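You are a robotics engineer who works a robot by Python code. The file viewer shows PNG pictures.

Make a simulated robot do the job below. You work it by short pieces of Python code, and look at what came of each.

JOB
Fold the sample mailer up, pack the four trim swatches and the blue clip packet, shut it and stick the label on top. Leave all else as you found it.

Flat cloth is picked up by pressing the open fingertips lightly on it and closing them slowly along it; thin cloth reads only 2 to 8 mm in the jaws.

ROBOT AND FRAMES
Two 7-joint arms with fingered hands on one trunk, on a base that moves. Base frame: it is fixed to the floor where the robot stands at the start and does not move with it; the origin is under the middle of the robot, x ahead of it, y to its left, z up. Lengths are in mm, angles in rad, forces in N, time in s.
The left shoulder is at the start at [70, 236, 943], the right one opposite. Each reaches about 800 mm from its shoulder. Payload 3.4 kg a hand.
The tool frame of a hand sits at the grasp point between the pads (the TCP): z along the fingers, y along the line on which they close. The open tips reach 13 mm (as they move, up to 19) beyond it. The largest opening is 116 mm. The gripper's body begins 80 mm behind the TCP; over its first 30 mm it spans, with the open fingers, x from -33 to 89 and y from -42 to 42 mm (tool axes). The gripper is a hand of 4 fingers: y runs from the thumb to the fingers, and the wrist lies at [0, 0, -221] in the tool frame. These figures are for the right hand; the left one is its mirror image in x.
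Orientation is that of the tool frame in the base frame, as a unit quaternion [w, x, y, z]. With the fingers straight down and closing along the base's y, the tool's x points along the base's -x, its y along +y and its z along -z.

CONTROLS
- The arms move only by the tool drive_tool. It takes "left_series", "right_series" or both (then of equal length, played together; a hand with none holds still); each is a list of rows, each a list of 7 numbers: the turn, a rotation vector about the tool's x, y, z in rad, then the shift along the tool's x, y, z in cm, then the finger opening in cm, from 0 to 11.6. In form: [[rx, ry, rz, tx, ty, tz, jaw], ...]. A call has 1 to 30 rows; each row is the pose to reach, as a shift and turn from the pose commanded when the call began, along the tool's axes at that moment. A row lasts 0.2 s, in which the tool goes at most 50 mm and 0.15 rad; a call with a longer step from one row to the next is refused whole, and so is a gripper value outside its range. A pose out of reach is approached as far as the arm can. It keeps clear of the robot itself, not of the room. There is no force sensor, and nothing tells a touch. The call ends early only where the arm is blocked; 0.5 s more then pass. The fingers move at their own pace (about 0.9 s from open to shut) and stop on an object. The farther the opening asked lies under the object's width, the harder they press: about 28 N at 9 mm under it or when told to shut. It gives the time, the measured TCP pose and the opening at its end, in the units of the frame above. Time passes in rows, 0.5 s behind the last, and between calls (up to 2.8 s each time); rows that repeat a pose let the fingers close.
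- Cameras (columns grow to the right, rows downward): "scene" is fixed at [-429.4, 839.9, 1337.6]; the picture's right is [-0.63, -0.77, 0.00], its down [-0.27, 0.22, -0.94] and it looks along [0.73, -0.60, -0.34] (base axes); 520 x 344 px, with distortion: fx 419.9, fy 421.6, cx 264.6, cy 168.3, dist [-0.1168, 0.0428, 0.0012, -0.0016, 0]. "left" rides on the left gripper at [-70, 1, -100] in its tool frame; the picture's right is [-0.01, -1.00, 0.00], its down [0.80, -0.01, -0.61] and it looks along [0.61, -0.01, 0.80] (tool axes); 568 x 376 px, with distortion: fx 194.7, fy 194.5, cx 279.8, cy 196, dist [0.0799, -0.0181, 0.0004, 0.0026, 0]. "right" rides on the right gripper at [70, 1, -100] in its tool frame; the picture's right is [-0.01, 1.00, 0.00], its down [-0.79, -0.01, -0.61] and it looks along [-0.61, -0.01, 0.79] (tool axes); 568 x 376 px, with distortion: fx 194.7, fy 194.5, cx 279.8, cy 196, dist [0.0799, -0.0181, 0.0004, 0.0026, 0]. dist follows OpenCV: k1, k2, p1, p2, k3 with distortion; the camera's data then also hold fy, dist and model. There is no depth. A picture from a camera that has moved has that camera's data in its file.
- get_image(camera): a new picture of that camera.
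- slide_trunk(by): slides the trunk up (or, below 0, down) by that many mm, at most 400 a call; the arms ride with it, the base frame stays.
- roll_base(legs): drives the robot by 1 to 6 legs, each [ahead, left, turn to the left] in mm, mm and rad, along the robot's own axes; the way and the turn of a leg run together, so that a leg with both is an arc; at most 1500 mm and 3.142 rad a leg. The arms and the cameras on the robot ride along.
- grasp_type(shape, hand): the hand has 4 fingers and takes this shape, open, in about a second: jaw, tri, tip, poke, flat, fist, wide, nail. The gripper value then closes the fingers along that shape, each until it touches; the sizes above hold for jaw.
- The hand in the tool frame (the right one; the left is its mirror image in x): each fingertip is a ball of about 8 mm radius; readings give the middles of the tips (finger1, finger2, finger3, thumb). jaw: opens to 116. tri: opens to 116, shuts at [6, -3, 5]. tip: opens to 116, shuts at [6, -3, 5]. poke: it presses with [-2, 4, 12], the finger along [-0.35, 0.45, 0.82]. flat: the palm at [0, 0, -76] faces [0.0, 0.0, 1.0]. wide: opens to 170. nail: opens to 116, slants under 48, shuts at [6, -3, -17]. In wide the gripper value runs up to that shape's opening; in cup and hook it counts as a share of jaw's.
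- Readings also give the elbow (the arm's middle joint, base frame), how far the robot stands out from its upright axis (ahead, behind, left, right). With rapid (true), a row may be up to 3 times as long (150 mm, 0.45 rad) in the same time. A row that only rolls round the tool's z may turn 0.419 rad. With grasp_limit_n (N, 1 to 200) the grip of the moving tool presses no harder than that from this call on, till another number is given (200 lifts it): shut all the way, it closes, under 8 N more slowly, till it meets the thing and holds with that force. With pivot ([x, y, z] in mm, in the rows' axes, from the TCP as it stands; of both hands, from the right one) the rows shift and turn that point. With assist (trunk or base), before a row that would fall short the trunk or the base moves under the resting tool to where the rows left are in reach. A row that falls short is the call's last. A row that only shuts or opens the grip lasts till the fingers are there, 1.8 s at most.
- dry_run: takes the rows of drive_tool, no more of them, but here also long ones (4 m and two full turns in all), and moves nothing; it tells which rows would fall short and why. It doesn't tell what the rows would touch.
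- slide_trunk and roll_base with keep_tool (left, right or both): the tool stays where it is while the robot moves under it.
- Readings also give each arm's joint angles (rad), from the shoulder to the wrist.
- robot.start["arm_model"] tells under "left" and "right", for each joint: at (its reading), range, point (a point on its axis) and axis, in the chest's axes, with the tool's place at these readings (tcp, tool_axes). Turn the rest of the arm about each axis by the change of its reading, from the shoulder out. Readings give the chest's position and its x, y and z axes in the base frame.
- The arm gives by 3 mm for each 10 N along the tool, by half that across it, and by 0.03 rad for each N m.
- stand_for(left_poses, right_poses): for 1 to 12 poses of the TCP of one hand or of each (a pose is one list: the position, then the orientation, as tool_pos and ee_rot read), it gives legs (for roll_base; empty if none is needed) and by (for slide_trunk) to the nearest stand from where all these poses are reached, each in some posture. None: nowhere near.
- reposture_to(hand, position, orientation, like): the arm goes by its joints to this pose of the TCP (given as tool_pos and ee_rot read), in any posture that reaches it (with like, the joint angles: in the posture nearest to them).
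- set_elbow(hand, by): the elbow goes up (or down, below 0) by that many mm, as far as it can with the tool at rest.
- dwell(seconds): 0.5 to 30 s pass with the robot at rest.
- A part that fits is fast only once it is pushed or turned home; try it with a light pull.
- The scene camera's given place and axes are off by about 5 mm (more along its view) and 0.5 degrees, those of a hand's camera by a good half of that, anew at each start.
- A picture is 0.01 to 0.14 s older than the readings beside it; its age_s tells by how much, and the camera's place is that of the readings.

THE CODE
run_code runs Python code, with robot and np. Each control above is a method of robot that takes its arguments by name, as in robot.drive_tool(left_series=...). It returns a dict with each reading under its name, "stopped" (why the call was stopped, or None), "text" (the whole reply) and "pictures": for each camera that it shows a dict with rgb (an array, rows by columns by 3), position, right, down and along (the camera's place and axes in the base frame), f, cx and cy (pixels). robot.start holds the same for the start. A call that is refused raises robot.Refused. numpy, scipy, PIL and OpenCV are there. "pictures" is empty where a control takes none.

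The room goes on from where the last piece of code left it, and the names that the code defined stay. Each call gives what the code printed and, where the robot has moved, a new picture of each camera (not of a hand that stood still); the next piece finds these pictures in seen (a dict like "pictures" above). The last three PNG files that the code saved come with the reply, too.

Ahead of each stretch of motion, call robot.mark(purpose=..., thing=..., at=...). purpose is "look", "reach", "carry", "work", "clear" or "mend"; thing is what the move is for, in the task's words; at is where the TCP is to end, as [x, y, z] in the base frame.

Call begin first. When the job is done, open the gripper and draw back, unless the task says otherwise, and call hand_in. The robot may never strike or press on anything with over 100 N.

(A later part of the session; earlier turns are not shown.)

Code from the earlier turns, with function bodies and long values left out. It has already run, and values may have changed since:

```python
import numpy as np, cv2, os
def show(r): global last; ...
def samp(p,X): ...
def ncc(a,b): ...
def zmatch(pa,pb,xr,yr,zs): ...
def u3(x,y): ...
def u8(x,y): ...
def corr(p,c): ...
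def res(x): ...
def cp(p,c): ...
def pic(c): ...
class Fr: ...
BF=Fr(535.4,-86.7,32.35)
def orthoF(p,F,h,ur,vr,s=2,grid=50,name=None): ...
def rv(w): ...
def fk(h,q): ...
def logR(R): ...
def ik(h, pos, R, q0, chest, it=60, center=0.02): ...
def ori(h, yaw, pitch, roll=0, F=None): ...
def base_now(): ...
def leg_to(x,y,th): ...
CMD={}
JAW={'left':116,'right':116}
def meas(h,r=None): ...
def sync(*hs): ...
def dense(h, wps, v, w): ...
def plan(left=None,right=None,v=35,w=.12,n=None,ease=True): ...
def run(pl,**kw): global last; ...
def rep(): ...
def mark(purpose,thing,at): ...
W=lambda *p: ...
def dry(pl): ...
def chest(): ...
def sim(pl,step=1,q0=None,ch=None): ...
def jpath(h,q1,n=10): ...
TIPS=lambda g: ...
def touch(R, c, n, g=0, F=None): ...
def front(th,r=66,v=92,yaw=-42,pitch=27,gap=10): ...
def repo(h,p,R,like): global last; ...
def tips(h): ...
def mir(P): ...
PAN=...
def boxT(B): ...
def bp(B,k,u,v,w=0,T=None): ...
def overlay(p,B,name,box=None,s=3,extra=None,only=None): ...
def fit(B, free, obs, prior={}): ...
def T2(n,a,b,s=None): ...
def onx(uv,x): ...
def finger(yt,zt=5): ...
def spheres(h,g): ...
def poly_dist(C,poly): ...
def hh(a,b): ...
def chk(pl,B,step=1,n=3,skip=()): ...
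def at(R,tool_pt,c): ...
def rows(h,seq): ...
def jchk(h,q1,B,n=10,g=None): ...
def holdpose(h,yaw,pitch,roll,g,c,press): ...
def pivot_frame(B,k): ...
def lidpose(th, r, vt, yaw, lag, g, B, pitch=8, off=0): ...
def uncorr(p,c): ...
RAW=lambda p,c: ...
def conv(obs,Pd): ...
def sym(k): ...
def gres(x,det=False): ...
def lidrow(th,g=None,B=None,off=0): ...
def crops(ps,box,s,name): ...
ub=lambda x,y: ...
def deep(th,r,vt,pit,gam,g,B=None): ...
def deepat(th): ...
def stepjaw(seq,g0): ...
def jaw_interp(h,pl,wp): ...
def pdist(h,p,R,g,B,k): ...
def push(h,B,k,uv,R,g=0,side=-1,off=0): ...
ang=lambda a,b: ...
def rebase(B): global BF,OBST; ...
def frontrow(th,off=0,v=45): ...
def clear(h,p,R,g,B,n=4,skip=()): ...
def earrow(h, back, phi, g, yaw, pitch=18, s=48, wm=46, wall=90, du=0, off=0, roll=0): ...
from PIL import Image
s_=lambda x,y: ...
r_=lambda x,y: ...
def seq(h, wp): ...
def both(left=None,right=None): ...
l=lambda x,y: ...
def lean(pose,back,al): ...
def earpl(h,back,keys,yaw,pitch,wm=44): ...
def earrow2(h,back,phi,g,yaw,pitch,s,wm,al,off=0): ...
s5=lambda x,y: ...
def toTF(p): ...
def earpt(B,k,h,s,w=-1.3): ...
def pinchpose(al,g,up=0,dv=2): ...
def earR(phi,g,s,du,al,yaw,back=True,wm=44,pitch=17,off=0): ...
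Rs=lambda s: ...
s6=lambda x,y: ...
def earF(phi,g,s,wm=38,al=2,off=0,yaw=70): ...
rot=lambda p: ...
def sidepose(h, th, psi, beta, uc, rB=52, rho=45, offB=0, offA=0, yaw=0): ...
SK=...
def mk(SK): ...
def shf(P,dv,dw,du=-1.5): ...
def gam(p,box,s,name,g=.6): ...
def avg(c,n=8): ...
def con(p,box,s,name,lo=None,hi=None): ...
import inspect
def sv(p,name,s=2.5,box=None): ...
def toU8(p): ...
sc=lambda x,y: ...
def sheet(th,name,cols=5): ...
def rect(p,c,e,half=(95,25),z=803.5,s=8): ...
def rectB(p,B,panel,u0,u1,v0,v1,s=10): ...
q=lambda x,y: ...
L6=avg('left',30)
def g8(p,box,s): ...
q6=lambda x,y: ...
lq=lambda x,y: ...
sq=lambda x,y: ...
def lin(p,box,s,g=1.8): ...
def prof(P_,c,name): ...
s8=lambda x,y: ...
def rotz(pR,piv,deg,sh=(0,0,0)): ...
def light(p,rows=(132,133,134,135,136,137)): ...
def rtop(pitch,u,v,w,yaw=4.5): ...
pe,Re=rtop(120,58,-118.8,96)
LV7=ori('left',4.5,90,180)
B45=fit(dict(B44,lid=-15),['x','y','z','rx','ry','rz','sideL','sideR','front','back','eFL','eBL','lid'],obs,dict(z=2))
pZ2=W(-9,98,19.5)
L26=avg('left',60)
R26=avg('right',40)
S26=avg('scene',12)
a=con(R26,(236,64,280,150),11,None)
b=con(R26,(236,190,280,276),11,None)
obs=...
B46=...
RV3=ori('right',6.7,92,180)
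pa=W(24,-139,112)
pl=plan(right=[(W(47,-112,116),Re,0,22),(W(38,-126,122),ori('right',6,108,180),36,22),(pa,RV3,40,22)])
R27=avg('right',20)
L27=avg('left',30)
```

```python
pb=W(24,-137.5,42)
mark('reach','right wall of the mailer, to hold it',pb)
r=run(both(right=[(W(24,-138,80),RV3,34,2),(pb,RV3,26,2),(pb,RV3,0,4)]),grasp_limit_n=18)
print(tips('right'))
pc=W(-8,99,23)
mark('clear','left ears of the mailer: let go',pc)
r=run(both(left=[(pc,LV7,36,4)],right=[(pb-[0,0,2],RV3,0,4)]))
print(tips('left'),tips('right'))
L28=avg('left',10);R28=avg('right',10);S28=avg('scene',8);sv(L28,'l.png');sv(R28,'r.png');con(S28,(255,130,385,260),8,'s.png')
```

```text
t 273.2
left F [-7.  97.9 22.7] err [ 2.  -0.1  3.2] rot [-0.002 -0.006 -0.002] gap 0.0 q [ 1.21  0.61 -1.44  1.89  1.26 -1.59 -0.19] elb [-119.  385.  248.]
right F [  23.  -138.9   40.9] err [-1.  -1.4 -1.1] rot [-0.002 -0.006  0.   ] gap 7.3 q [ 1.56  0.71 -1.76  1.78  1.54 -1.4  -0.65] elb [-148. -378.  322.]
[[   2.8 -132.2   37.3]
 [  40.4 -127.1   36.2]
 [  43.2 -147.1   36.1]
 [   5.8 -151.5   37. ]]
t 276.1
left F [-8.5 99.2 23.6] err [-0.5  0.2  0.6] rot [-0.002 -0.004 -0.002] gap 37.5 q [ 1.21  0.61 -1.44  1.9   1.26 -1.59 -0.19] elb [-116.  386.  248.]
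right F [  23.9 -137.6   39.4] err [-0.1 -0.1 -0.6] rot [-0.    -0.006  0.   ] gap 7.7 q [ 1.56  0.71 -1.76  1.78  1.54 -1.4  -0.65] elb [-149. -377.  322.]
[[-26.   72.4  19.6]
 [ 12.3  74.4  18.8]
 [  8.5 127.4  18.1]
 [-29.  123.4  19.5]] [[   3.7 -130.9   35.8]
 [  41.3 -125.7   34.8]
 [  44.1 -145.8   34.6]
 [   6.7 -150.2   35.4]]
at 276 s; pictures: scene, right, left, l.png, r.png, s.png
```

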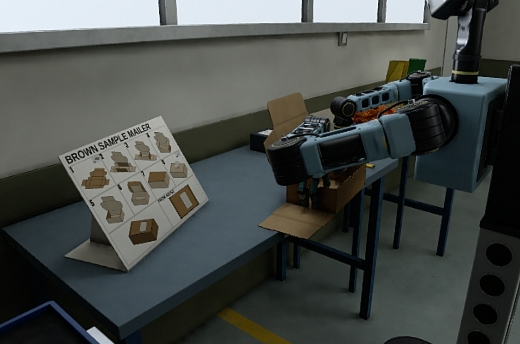

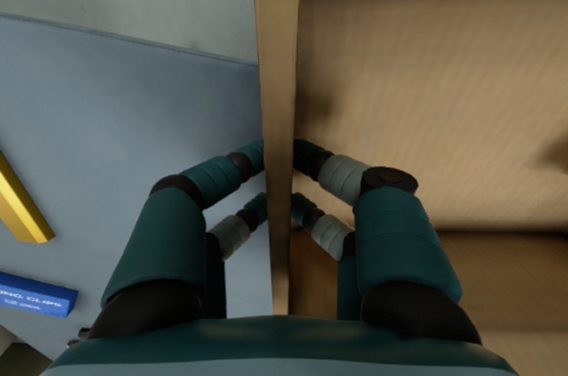

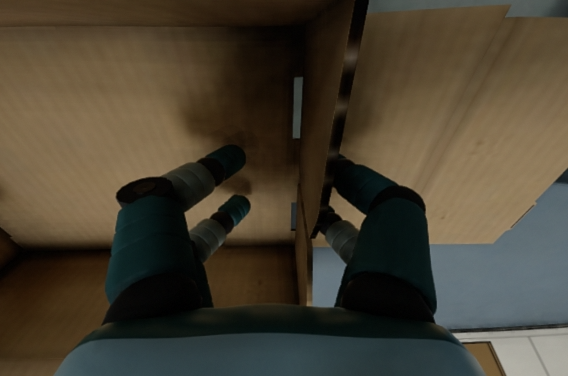

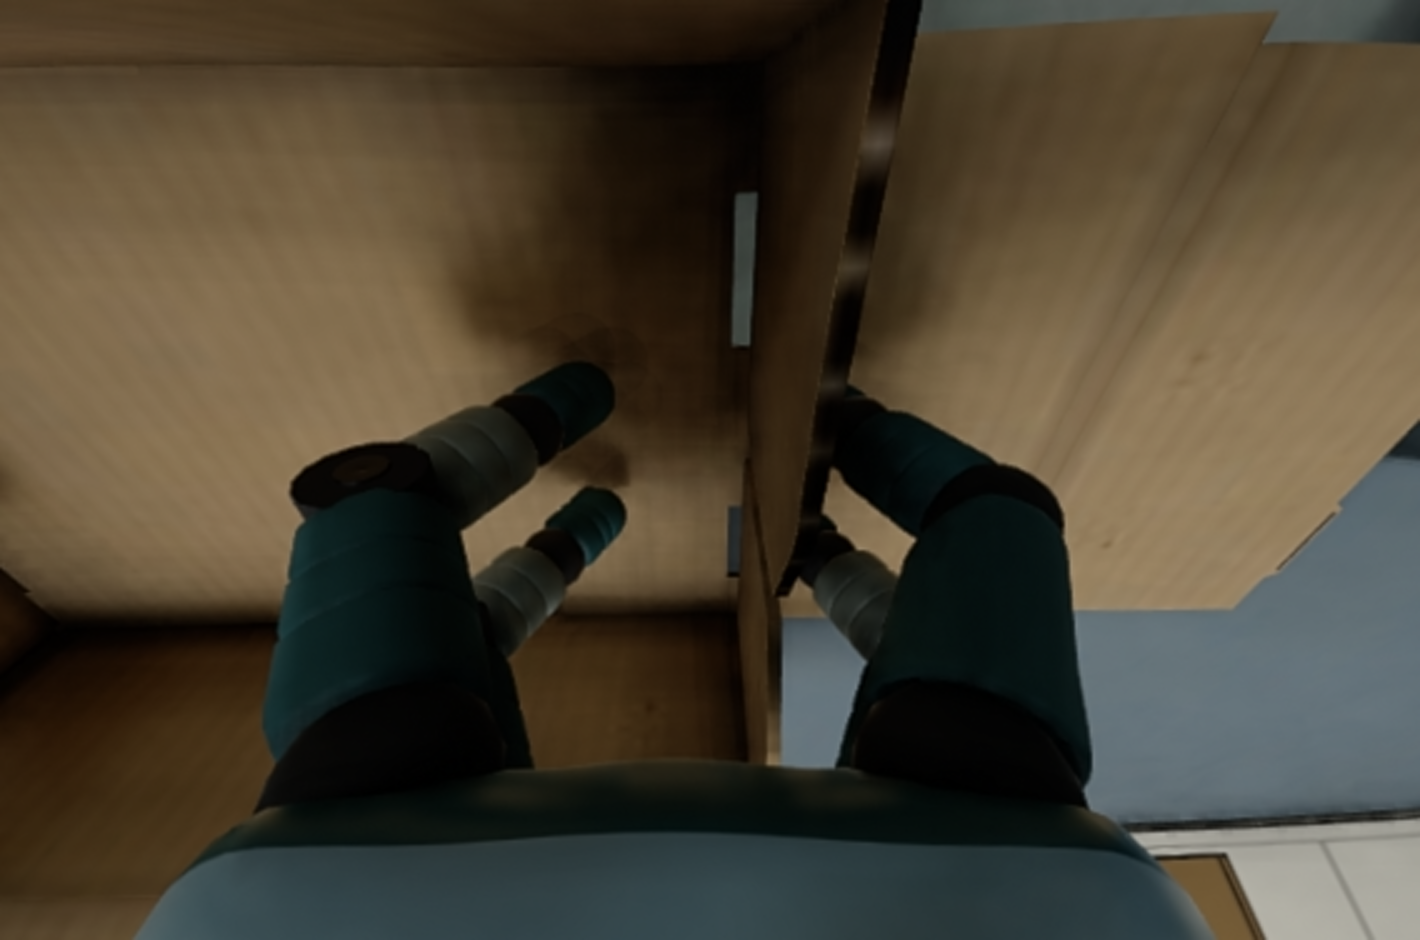

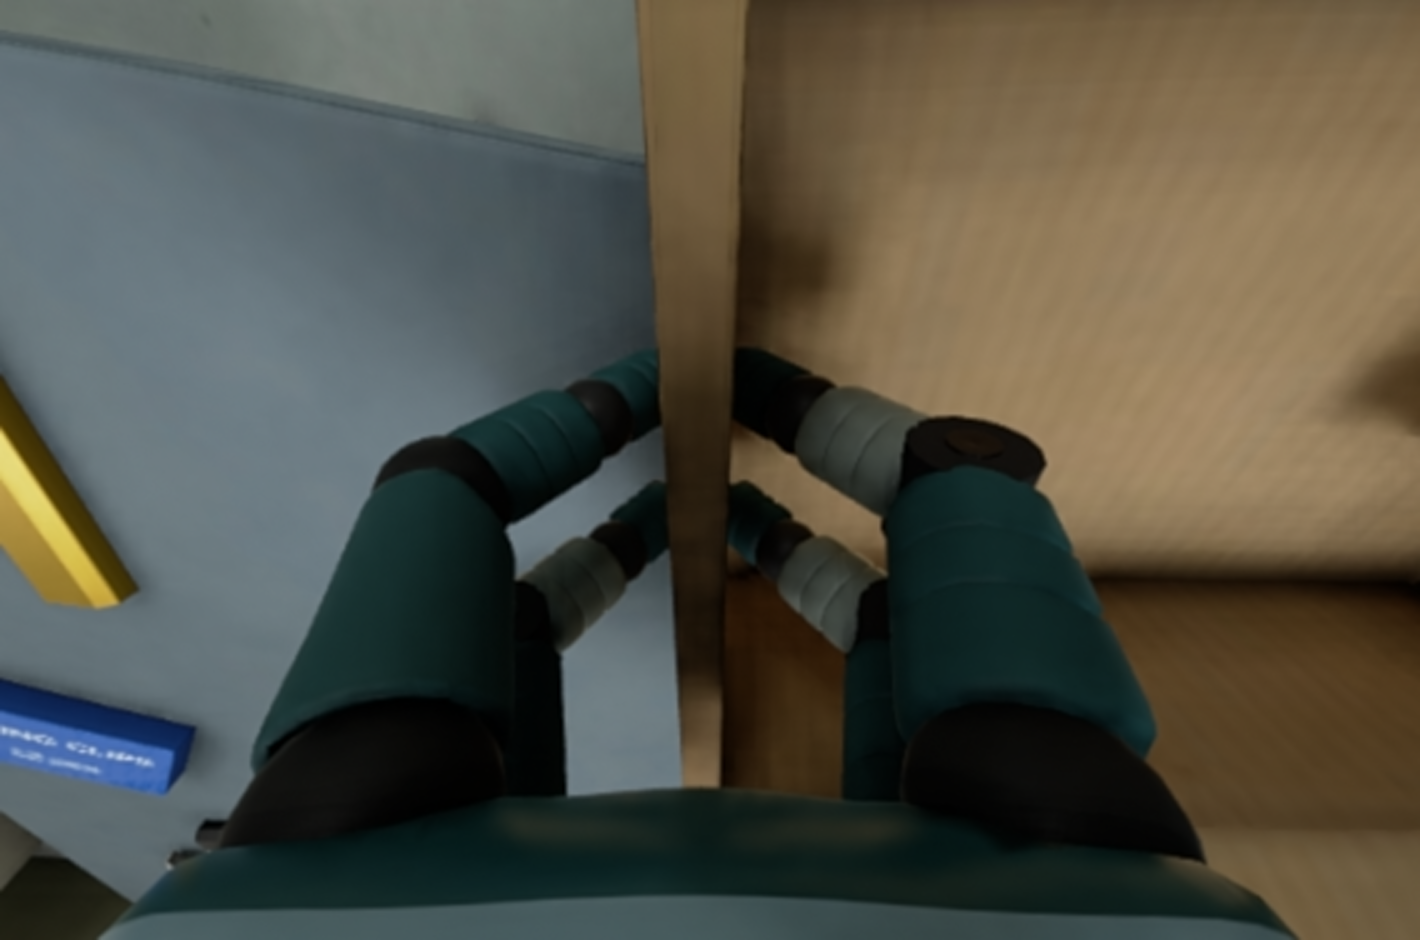

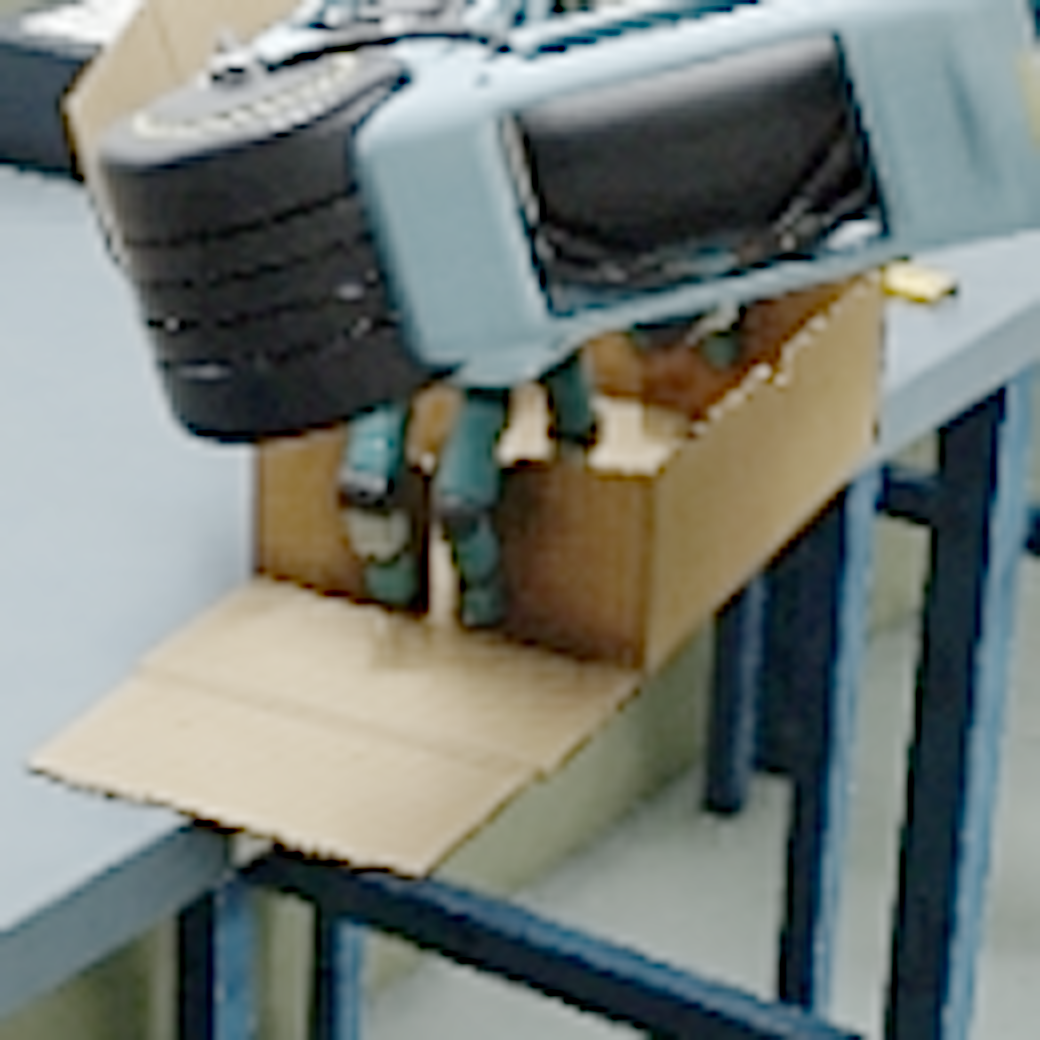

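```python
obs=[(L28,('base',-60.6,122.3),r_(735,193)),(L28,('base',-26.6,122.3),r_(732,346)),(L28,('base',26.6,122.3),r_(728,507)),(L28,('base',60.6,122.3),r_(728,576)),(L28,('inL',76,302),r_(1233,608)),(L28,('base',60.6,-122.3),r_(30,592)),(L28,('sideL',-83,131),r_(800,36)),(L28,('topL',-79,216),r_(1264,44)),(L28,('eFL',-146,205),r_(780,594)),
(S28,('inL',76,302),s8(26,768)),(S28,('inL',-76,302),s8(428,876)),(S28,('sideL',-83,131),s8(645,676)),(S28,('sideL',83,131),s8(256,578)),(S28,('front',-163,127),s8(655,473)),(S28,('front',-82,-131),s8(878,447)),(S28,('dustL',293,194),s8(66,103))]
del obs[6]
B47=fit(dict(B46,eFL=90,eBL=90,sideR=90,topR=90,inR=90,lid=-8),['x','y','z','rx','ry','rz','sideL','front','eFL','lid'],obs,dict(z=2,front=4))
overlay(toU8(L28),B47,'l.png',s=2.5);overlay(toU8(S28),B47,'s.png',(240,80,390,250),6)
```

```text
{'x': 6.9, 'y': -11.0, 'z': 3.8, 'rx': -0.3, 'ry': -0.5, 'rz': 6.2, 'sideL': 0.3, 'front': 88.3, 'eFL': 88.2, 'lid': -19.0} res [0.5 0.8 0.4 0.6 1.6 0.7 0.4 1.  1.4 1.  0.3 1.4 0.9 0.7 0.9]
at 276 s; pictures: l.png, s.png
```

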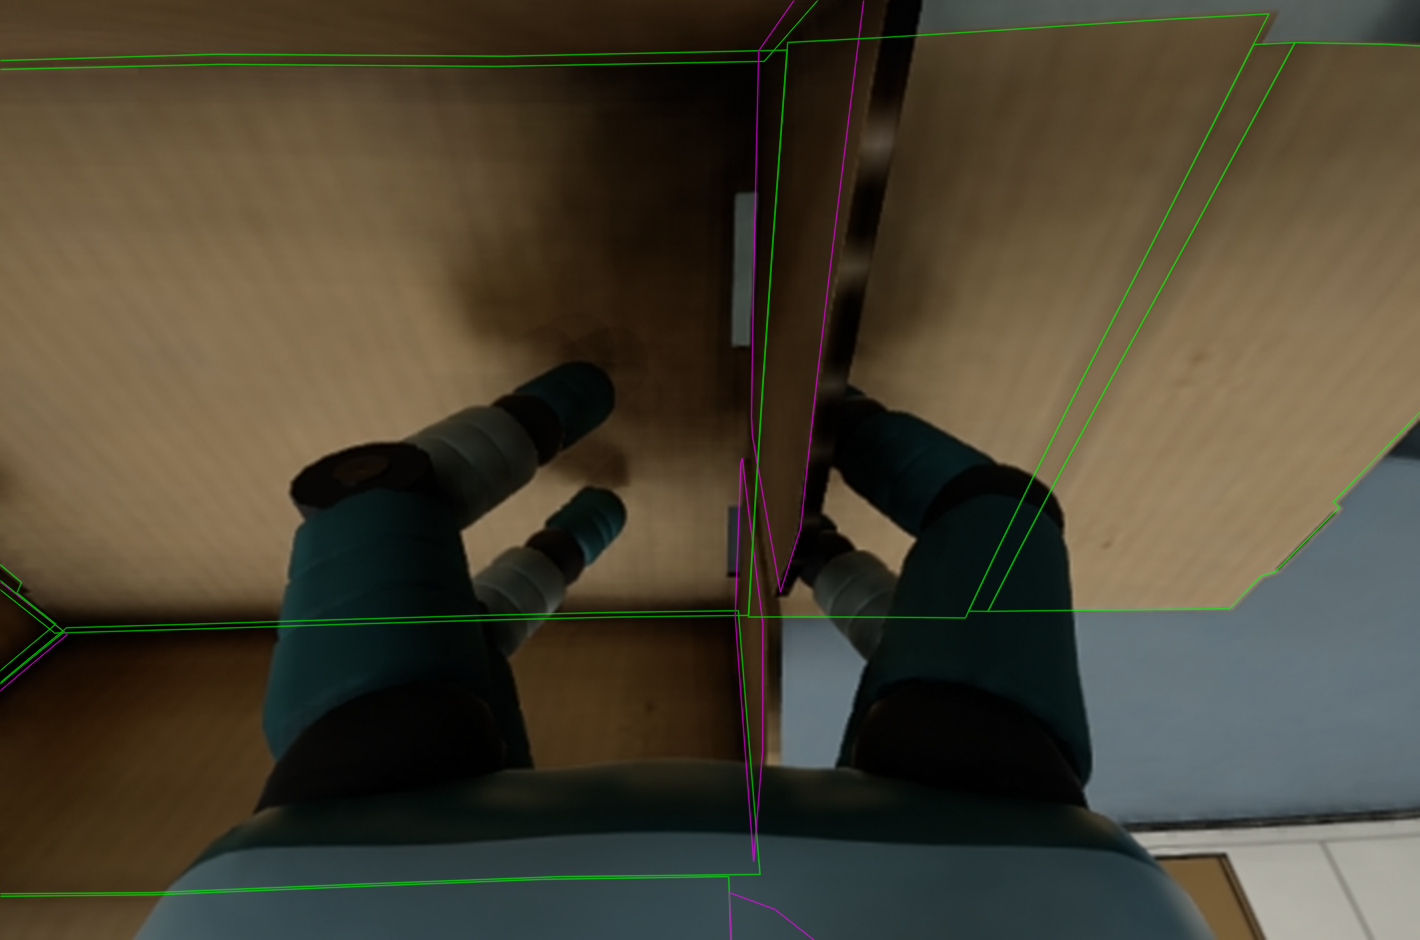

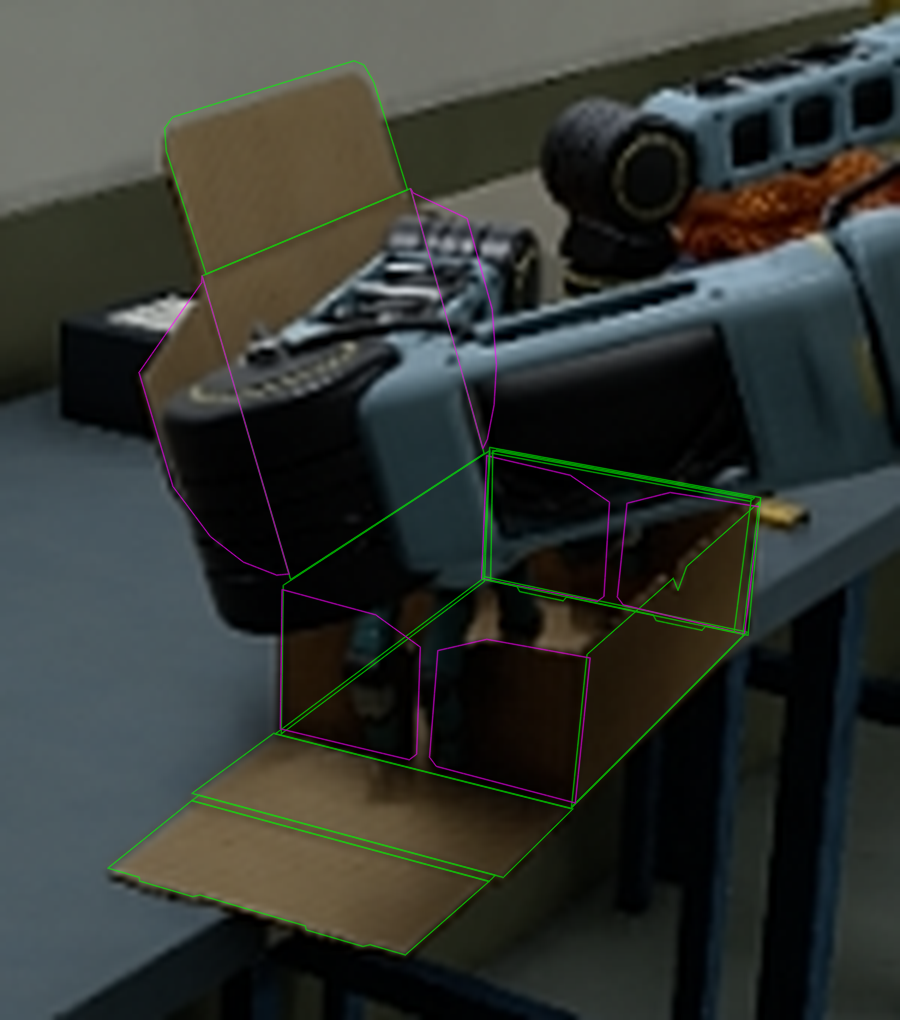

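```python
import inspect
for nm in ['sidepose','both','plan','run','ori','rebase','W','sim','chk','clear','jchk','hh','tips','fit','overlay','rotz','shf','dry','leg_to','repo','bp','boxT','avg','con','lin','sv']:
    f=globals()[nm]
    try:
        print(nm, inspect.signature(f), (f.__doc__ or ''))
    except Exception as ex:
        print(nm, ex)
print(B47)
print(SK)
print(PAN)
print(CMD,JAW)
P48=avg('scene',4); L48=avg('left',3); R48=avg('right',3)
sv(toU8(P48),'s.png',2); sv(toU8(L48),'l.png',2); sv(toU8(R48),'r.png',2)
```

```text
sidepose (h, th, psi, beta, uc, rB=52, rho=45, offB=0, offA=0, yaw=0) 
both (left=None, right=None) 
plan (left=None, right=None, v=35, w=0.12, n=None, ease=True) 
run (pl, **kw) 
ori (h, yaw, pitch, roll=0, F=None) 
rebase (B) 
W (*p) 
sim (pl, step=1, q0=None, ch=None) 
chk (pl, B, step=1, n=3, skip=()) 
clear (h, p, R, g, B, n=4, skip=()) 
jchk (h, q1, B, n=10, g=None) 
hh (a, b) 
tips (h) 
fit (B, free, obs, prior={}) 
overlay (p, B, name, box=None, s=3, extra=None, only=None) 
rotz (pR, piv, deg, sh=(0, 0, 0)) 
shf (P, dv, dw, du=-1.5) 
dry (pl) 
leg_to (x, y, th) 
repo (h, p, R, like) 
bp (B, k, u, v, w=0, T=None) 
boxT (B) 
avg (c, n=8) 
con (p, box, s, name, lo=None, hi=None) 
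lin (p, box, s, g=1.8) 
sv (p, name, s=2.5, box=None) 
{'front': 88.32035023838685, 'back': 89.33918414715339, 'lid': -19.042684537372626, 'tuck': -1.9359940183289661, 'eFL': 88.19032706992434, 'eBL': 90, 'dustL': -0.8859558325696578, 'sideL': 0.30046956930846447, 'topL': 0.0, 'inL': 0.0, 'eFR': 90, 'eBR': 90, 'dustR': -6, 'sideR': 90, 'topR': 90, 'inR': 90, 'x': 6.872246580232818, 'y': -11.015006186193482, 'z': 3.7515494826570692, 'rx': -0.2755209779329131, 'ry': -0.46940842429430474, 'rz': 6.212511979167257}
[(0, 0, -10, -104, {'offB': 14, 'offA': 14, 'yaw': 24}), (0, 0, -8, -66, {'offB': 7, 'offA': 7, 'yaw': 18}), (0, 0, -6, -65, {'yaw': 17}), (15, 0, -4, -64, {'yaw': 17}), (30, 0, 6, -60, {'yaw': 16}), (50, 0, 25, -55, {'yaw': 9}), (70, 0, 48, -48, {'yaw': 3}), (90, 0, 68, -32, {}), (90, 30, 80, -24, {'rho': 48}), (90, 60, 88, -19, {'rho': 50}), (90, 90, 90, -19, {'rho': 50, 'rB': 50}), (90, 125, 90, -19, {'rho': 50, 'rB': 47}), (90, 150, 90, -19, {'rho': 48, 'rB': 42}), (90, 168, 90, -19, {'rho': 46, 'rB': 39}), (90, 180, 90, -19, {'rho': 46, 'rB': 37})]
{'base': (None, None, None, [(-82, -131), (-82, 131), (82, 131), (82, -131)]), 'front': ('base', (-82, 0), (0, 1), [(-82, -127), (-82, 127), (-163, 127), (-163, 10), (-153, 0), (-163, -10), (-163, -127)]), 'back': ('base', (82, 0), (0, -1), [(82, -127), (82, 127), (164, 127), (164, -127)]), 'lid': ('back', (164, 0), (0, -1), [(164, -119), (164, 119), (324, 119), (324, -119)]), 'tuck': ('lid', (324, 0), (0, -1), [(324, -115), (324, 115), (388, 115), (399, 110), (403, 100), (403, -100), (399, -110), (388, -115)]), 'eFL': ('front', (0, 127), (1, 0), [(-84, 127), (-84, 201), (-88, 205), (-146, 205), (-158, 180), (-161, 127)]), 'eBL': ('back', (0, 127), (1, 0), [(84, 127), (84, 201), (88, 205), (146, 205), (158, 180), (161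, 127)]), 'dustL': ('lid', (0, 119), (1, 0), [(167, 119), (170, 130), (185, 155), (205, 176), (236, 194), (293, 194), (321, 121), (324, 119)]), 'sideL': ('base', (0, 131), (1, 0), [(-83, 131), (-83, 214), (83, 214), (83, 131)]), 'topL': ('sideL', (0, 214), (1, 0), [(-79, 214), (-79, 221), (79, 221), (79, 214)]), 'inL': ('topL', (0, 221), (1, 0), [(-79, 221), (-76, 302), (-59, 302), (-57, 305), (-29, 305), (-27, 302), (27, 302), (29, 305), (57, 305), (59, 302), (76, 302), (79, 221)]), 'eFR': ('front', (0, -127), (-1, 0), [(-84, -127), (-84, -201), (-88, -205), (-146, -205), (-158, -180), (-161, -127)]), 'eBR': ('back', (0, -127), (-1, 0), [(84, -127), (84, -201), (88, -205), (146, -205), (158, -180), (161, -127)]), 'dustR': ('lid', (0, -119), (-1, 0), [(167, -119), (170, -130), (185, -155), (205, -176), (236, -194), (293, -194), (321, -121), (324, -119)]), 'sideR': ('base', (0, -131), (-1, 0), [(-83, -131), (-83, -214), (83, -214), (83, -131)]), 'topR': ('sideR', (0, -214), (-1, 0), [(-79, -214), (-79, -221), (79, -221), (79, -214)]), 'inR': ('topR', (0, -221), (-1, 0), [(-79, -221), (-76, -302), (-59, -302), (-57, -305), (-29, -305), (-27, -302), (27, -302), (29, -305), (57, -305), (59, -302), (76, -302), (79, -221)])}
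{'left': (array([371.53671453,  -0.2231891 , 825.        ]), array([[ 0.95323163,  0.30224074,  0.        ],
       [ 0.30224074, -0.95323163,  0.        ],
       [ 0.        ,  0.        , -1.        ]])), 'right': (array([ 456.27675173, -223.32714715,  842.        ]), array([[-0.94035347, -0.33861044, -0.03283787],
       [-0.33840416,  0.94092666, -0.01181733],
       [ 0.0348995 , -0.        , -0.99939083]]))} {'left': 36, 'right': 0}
at 276 s; pictures: s.png, l.png, r.png
```

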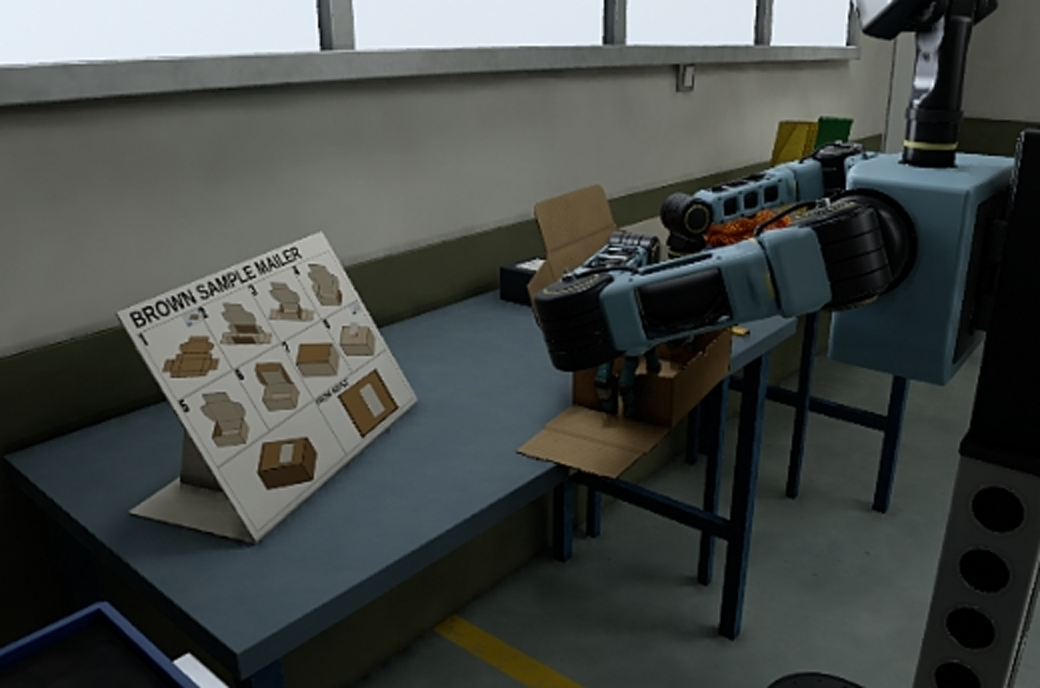

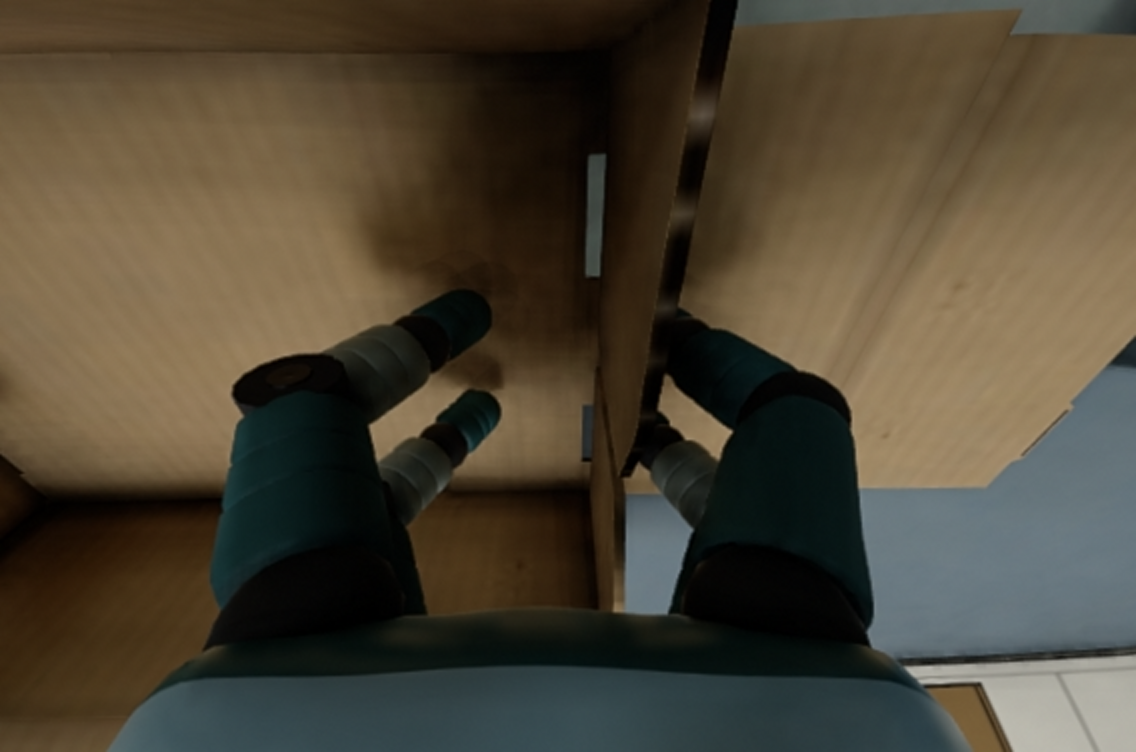

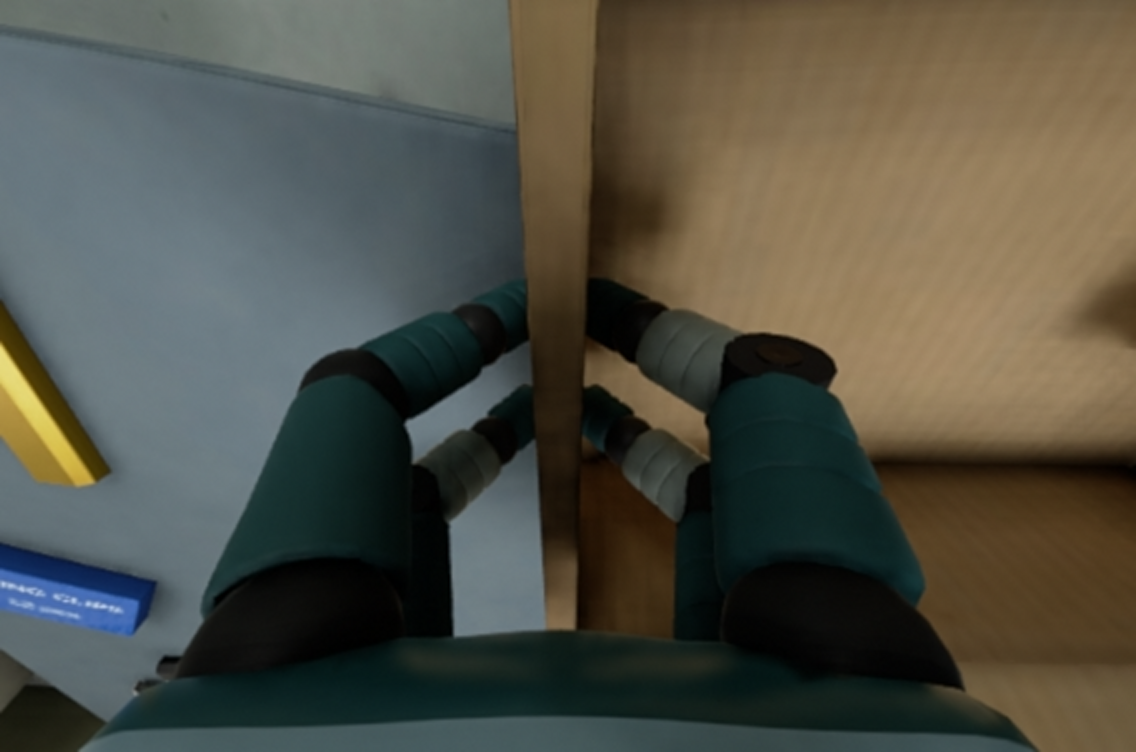

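```python
B48=rebase(B47)
print(BF.l(CMD['left'][0]),BF.l(CMD['right'][0]),tips('left'),tips('right'))
overlay(toU8(L48),B48,'lo.png',s=2); overlay(toU8(R48),B48,'ro.png',s=2)
def earfold(sg,psi,r=62,tilt=0,w=23,jaw=36):
    # sg +1 back ear, -1 front ear; returns the left TCP pose that puts the pushing outer finger on the ear
    ps=np.radians(psi);f=np.array([82,128.])+r*np.array([-np.cos(ps),-np.sin(ps)])+9.3*np.array([-np.sin(ps),np.cos(ps)])
    f[0]=min(f[0],66.5);f[0]*=sg
    R=ori('left',0,90-sg*tilt,180);Rl=BF.R.T@R
    cands=[Rl@np.array([x,y*(jaw/2+8),5]) for x in(19,-19) for y in(1,-1)]
    o=max(cands,key=lambda c:c[1]+sg*c[0])
    return BF.w(np.array([f[0],f[1],w-5])-o),R,jaw
wp=[(*earfold(1,ps,tilt=min(6,ps/10)),1) for ps in (8,22,37,52,66,77,83)]
pl=both(left=wp)
sim(pl)
pss=(8,22,37,52,66,77,83)
chk(pl,lambda i:dict(B48,eBL=90+pss[i]),n=4)
```

```text
frame [ 410.9 -104.   802. ] 19.3
[ -2.87947363 110.97834895  23.        ] [   3.33941107 -127.59569715   40.        ] [[-23.6  86.5  19.6]
 [ 14.6  84.3  18.8]
 [ 16.6 137.4  18.1]
 [-21.1 137.5  19.5]] [[ -16.1 -118.8   35.8]
 [  21.8 -117.8   34.8]
 [  22.4 -138.    34.6]
 [ -15.2 -138.3   35.4]]
left 0 [  0. 103.  23.] [ 1.32  0.58 -1.57  1.86  1.32 -1.51 -0.14] 0 0.0 d 391.0 elb [-72. 398. 270.]
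left 1 [ 2. 87. 22.] [ 1.38  0.53 -1.63  1.84  1.33 -1.46 -0.1 ] 0 0.0 d 396.0 elb [-66. 384. 280.]
left 2 [ 8. 72. 22.] [ 1.4   0.47 -1.66  1.8   1.33 -1.44 -0.08] 0 0.0 d 405.0 elb [-61. 369. 285.]
left 3 [17. 59. 21.] [ 1.41  0.42 -1.67  1.74  1.31 -1.43 -0.08] 0 0.0 d 416.0 elb [-58. 356. 286.]
left 4 [29. 49. 21.] [ 1.42  0.38 -1.67  1.68  1.31 -1.43 -0.1 ] 0 0.0 d 429.0 elb [-56. 344. 286.]
left 5 [40. 44. 21.] [ 1.41  0.35 -1.66  1.62  1.31 -1.43 -0.13] 0 0.0 d 440.0 elb [-55. 337. 285.]
left 6 [46. 42. 21.] [ 1.41  0.34 -1.65  1.58  1.31 -1.43 -0.15] 0 0.0 d 446.0 elb [-55. 333. 285.]
l 0 [  0. 103.  23.] [(-8, 'eFL', 'tipc-'), (1, 'eBL', 'tipb-'), (6, 'base', 'tipc+'), (7, 'sideL', 'tipc-')] hands 118
l 1 [ 2. 87. 22.] [(-9, 'eFL', 'proc-'), (1, 'eBL', 'tipb-'), (5, 'base', 'tipc+'), (9, 'table', 'tipc+')] hands 103
l 2 [ 8. 72. 22.] [(-6, 'eFL', 'knuc-'), (1, 'eBL', 'tipb-'), (4, 'base', 'tipc+'), (8, 'table', 'tipc+')] hands 88
l 3 [17. 59. 21.] [(1, 'eBL', 'tipb-'), (3, 'base', 'tipc+'), (7, 'table', 'tipc+'), (8, 'eFL', 'knuc-')] hands 75
l 4 [29. 49. 21.] [(0, 'eBL', 'tipb-'), (2, 'base', 'tipc+'), (6, 'table', 'tipc+'), (20, 'eFL', 'knuc-')] hands 67
l 5 [40. 44. 21.] [(0, 'eBL', 'tipb-'), (2, 'base', 'tipc+'), (6, 'table', 'tipc+'), (14, 'back', 'tipb+')] hands 61
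l 6 [46. 42. 21.] [(0, 'eBL', 'tipb-'), (2, 'base', 'tipc+'), (6, 'table', 'tipc+'), (8, 'back', 'tipb+')] hands 58
at 276 s; pictures: lo.png, ro.png
```

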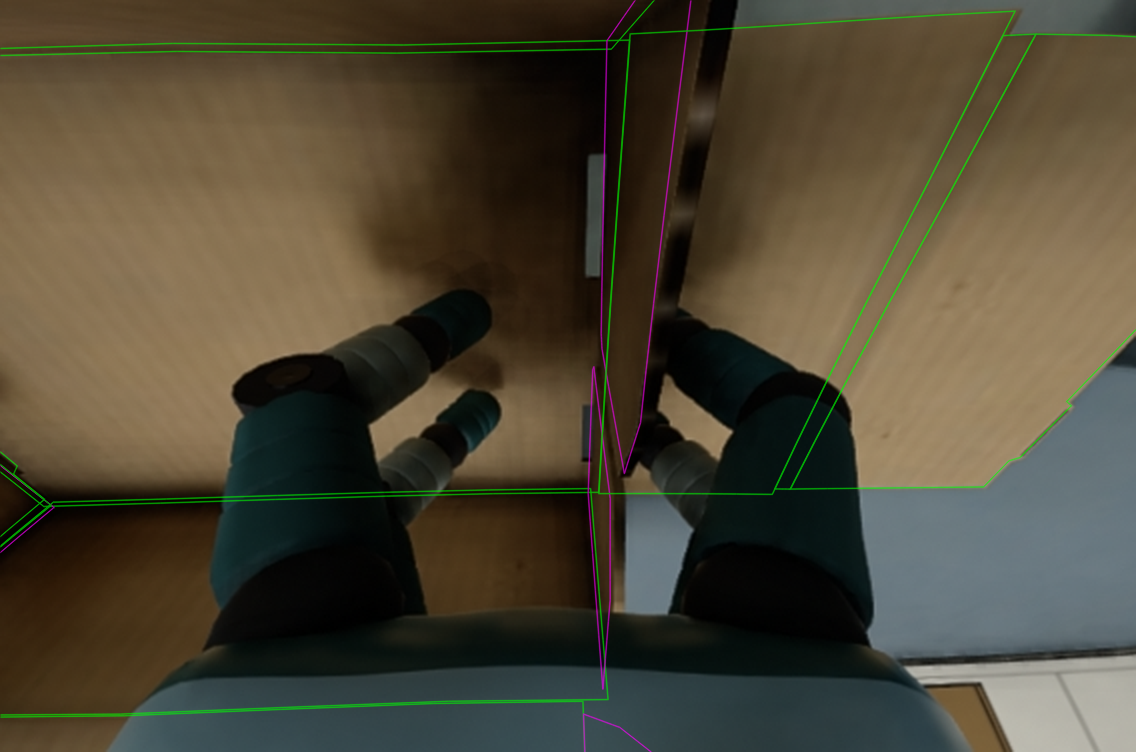

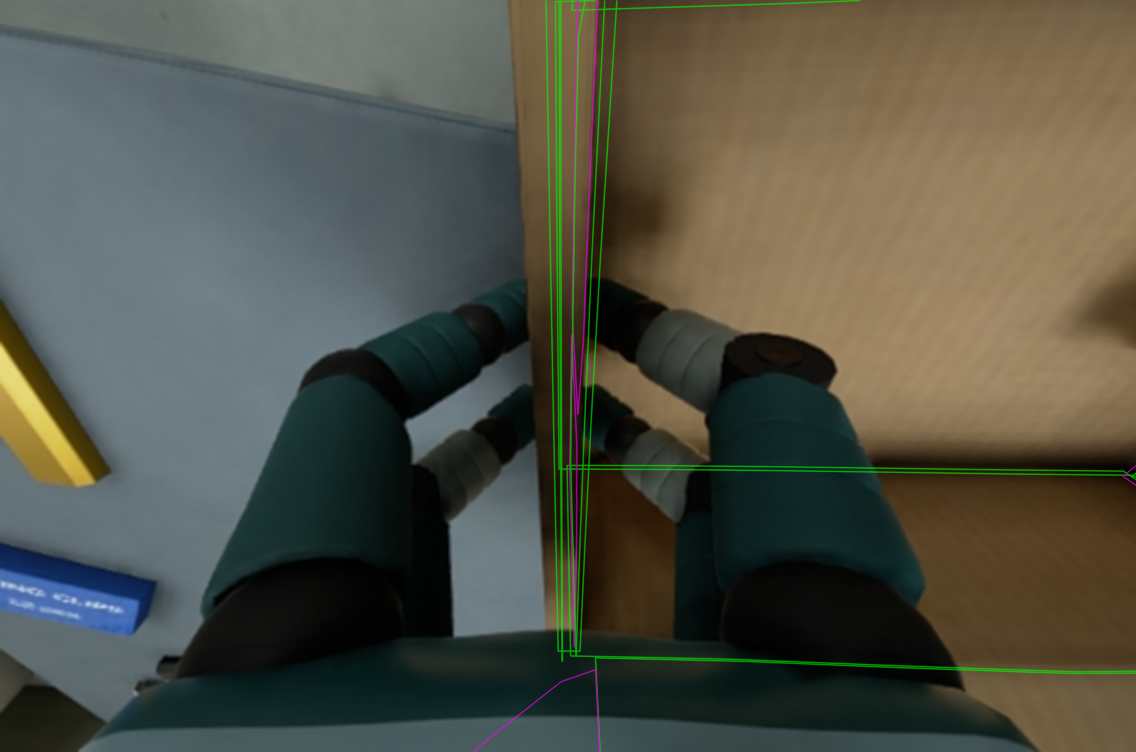

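```python
pss=(8,20,32,44,56,66,74,80,83)
wp=[(*earfold(1,ps,tilt=min(6,ps/10),w=25),1) for ps in pss]
pl=both(left=wp)
mark('work','sample mailer: fold the back left ear in',wp[-1][0])
run(pl)
L49=avg('left',3);R49=avg('right',3);S49=avg('scene',3)
overlay(toU8(L49),dict(B48,eBL=173),'lo.png',s=2); overlay(toU8(R49),dict(B48,eBL=173),'ro.png',s=2)
```

```text
t 278.3
left F [44.7 41.5 23.6] err [-1.1 -0.1  0.6] rot [-0.003 -0.004  0.003] gap 36.8 q [ 1.25  0.35 -1.45  1.61  1.16 -1.57 -0.18] elb [-67. 336. 247.]
right F [   3.3 -127.8   39.4] err [-0.  -0.2 -0.6] rot [-0.001 -0.004  0.   ] gap 7.9 q [ 1.56  0.71 -1.76  1.78  1.54 -1.4  -0.65] elb [-193. -346.  322.]
at 278 s; pictures: scene, left, lo.png, ro.png
```

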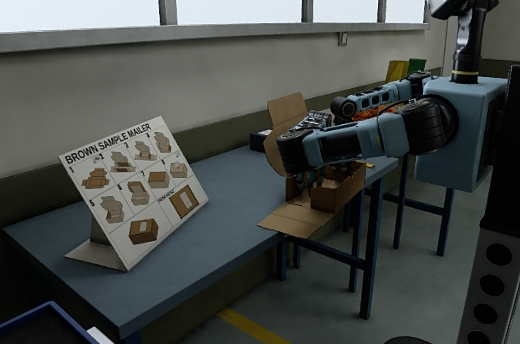

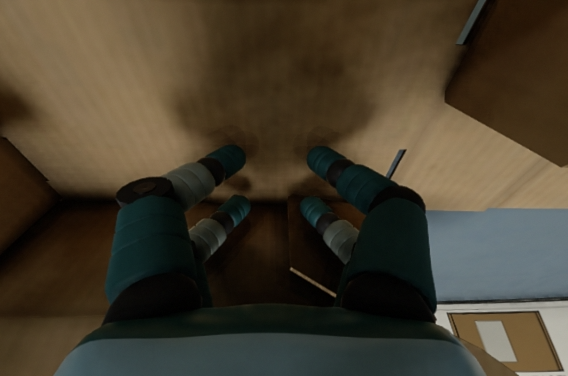

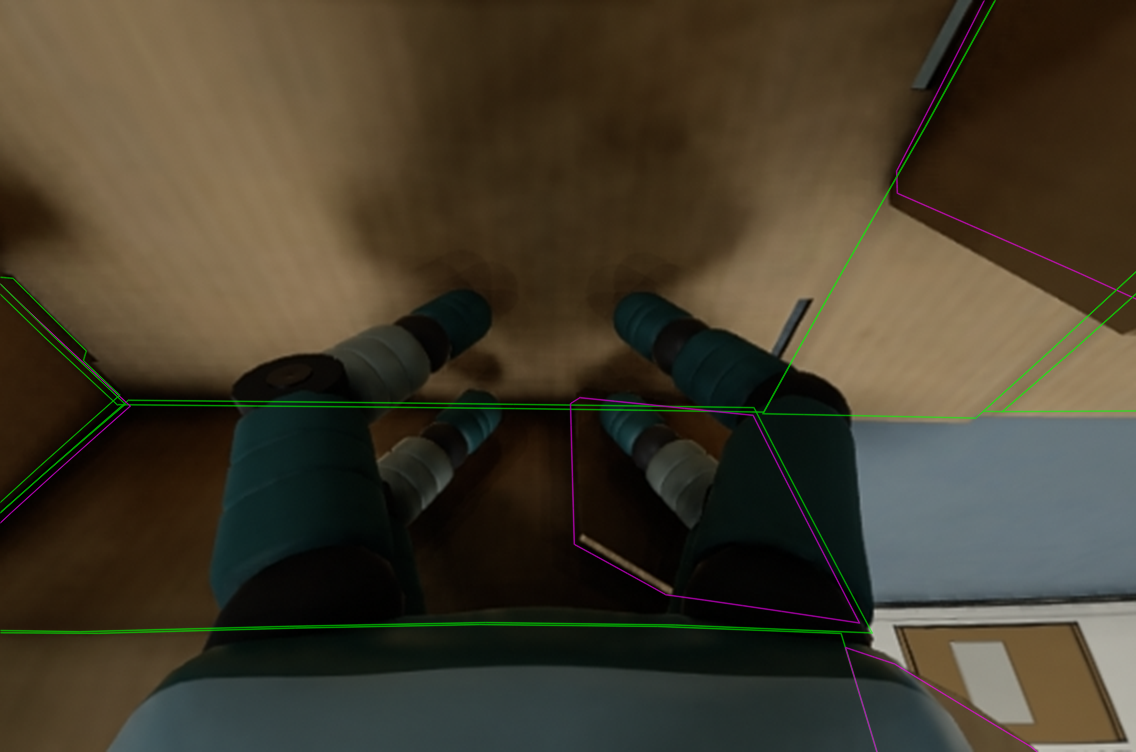

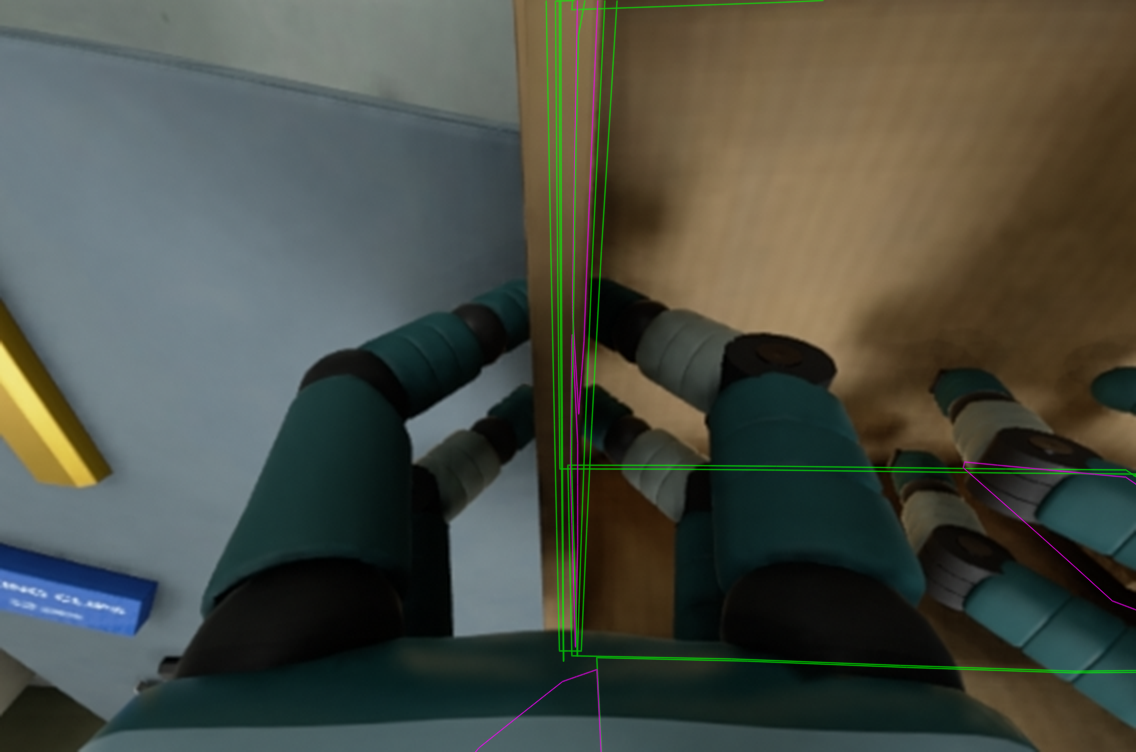

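```python
h2=lambda x,y:np.array([(x+.5)/2-.5,(y+.5)/2-.5])
obs=[(L49,('eFL',-88,205),h2(890,203)),(L49,('eFL',-146,205),h2(1123,333))]
Bq=fit(dict(B48,eBL=173),['front','eFL'],obs)
Image.fromarray(lin(L49,(380,0,568,230),5,1.8)).save('a.png') if lin(L49,(380,0,568,230),5,1.8) is not None and isinstance(lin(L49,(380,0,568,230),5,1.8),np.ndarray) else lin(L49,(380,0,568,230),5,1.8).save('a.png')
overlay(toU8(S49),Bq,'so.png',box=(245,85,385,255),s=6)
```

```text
{'front': 90.5, 'eFL': 88.0} res [6.4 9.8]
at 278 s; pictures: a.png, so.png
```

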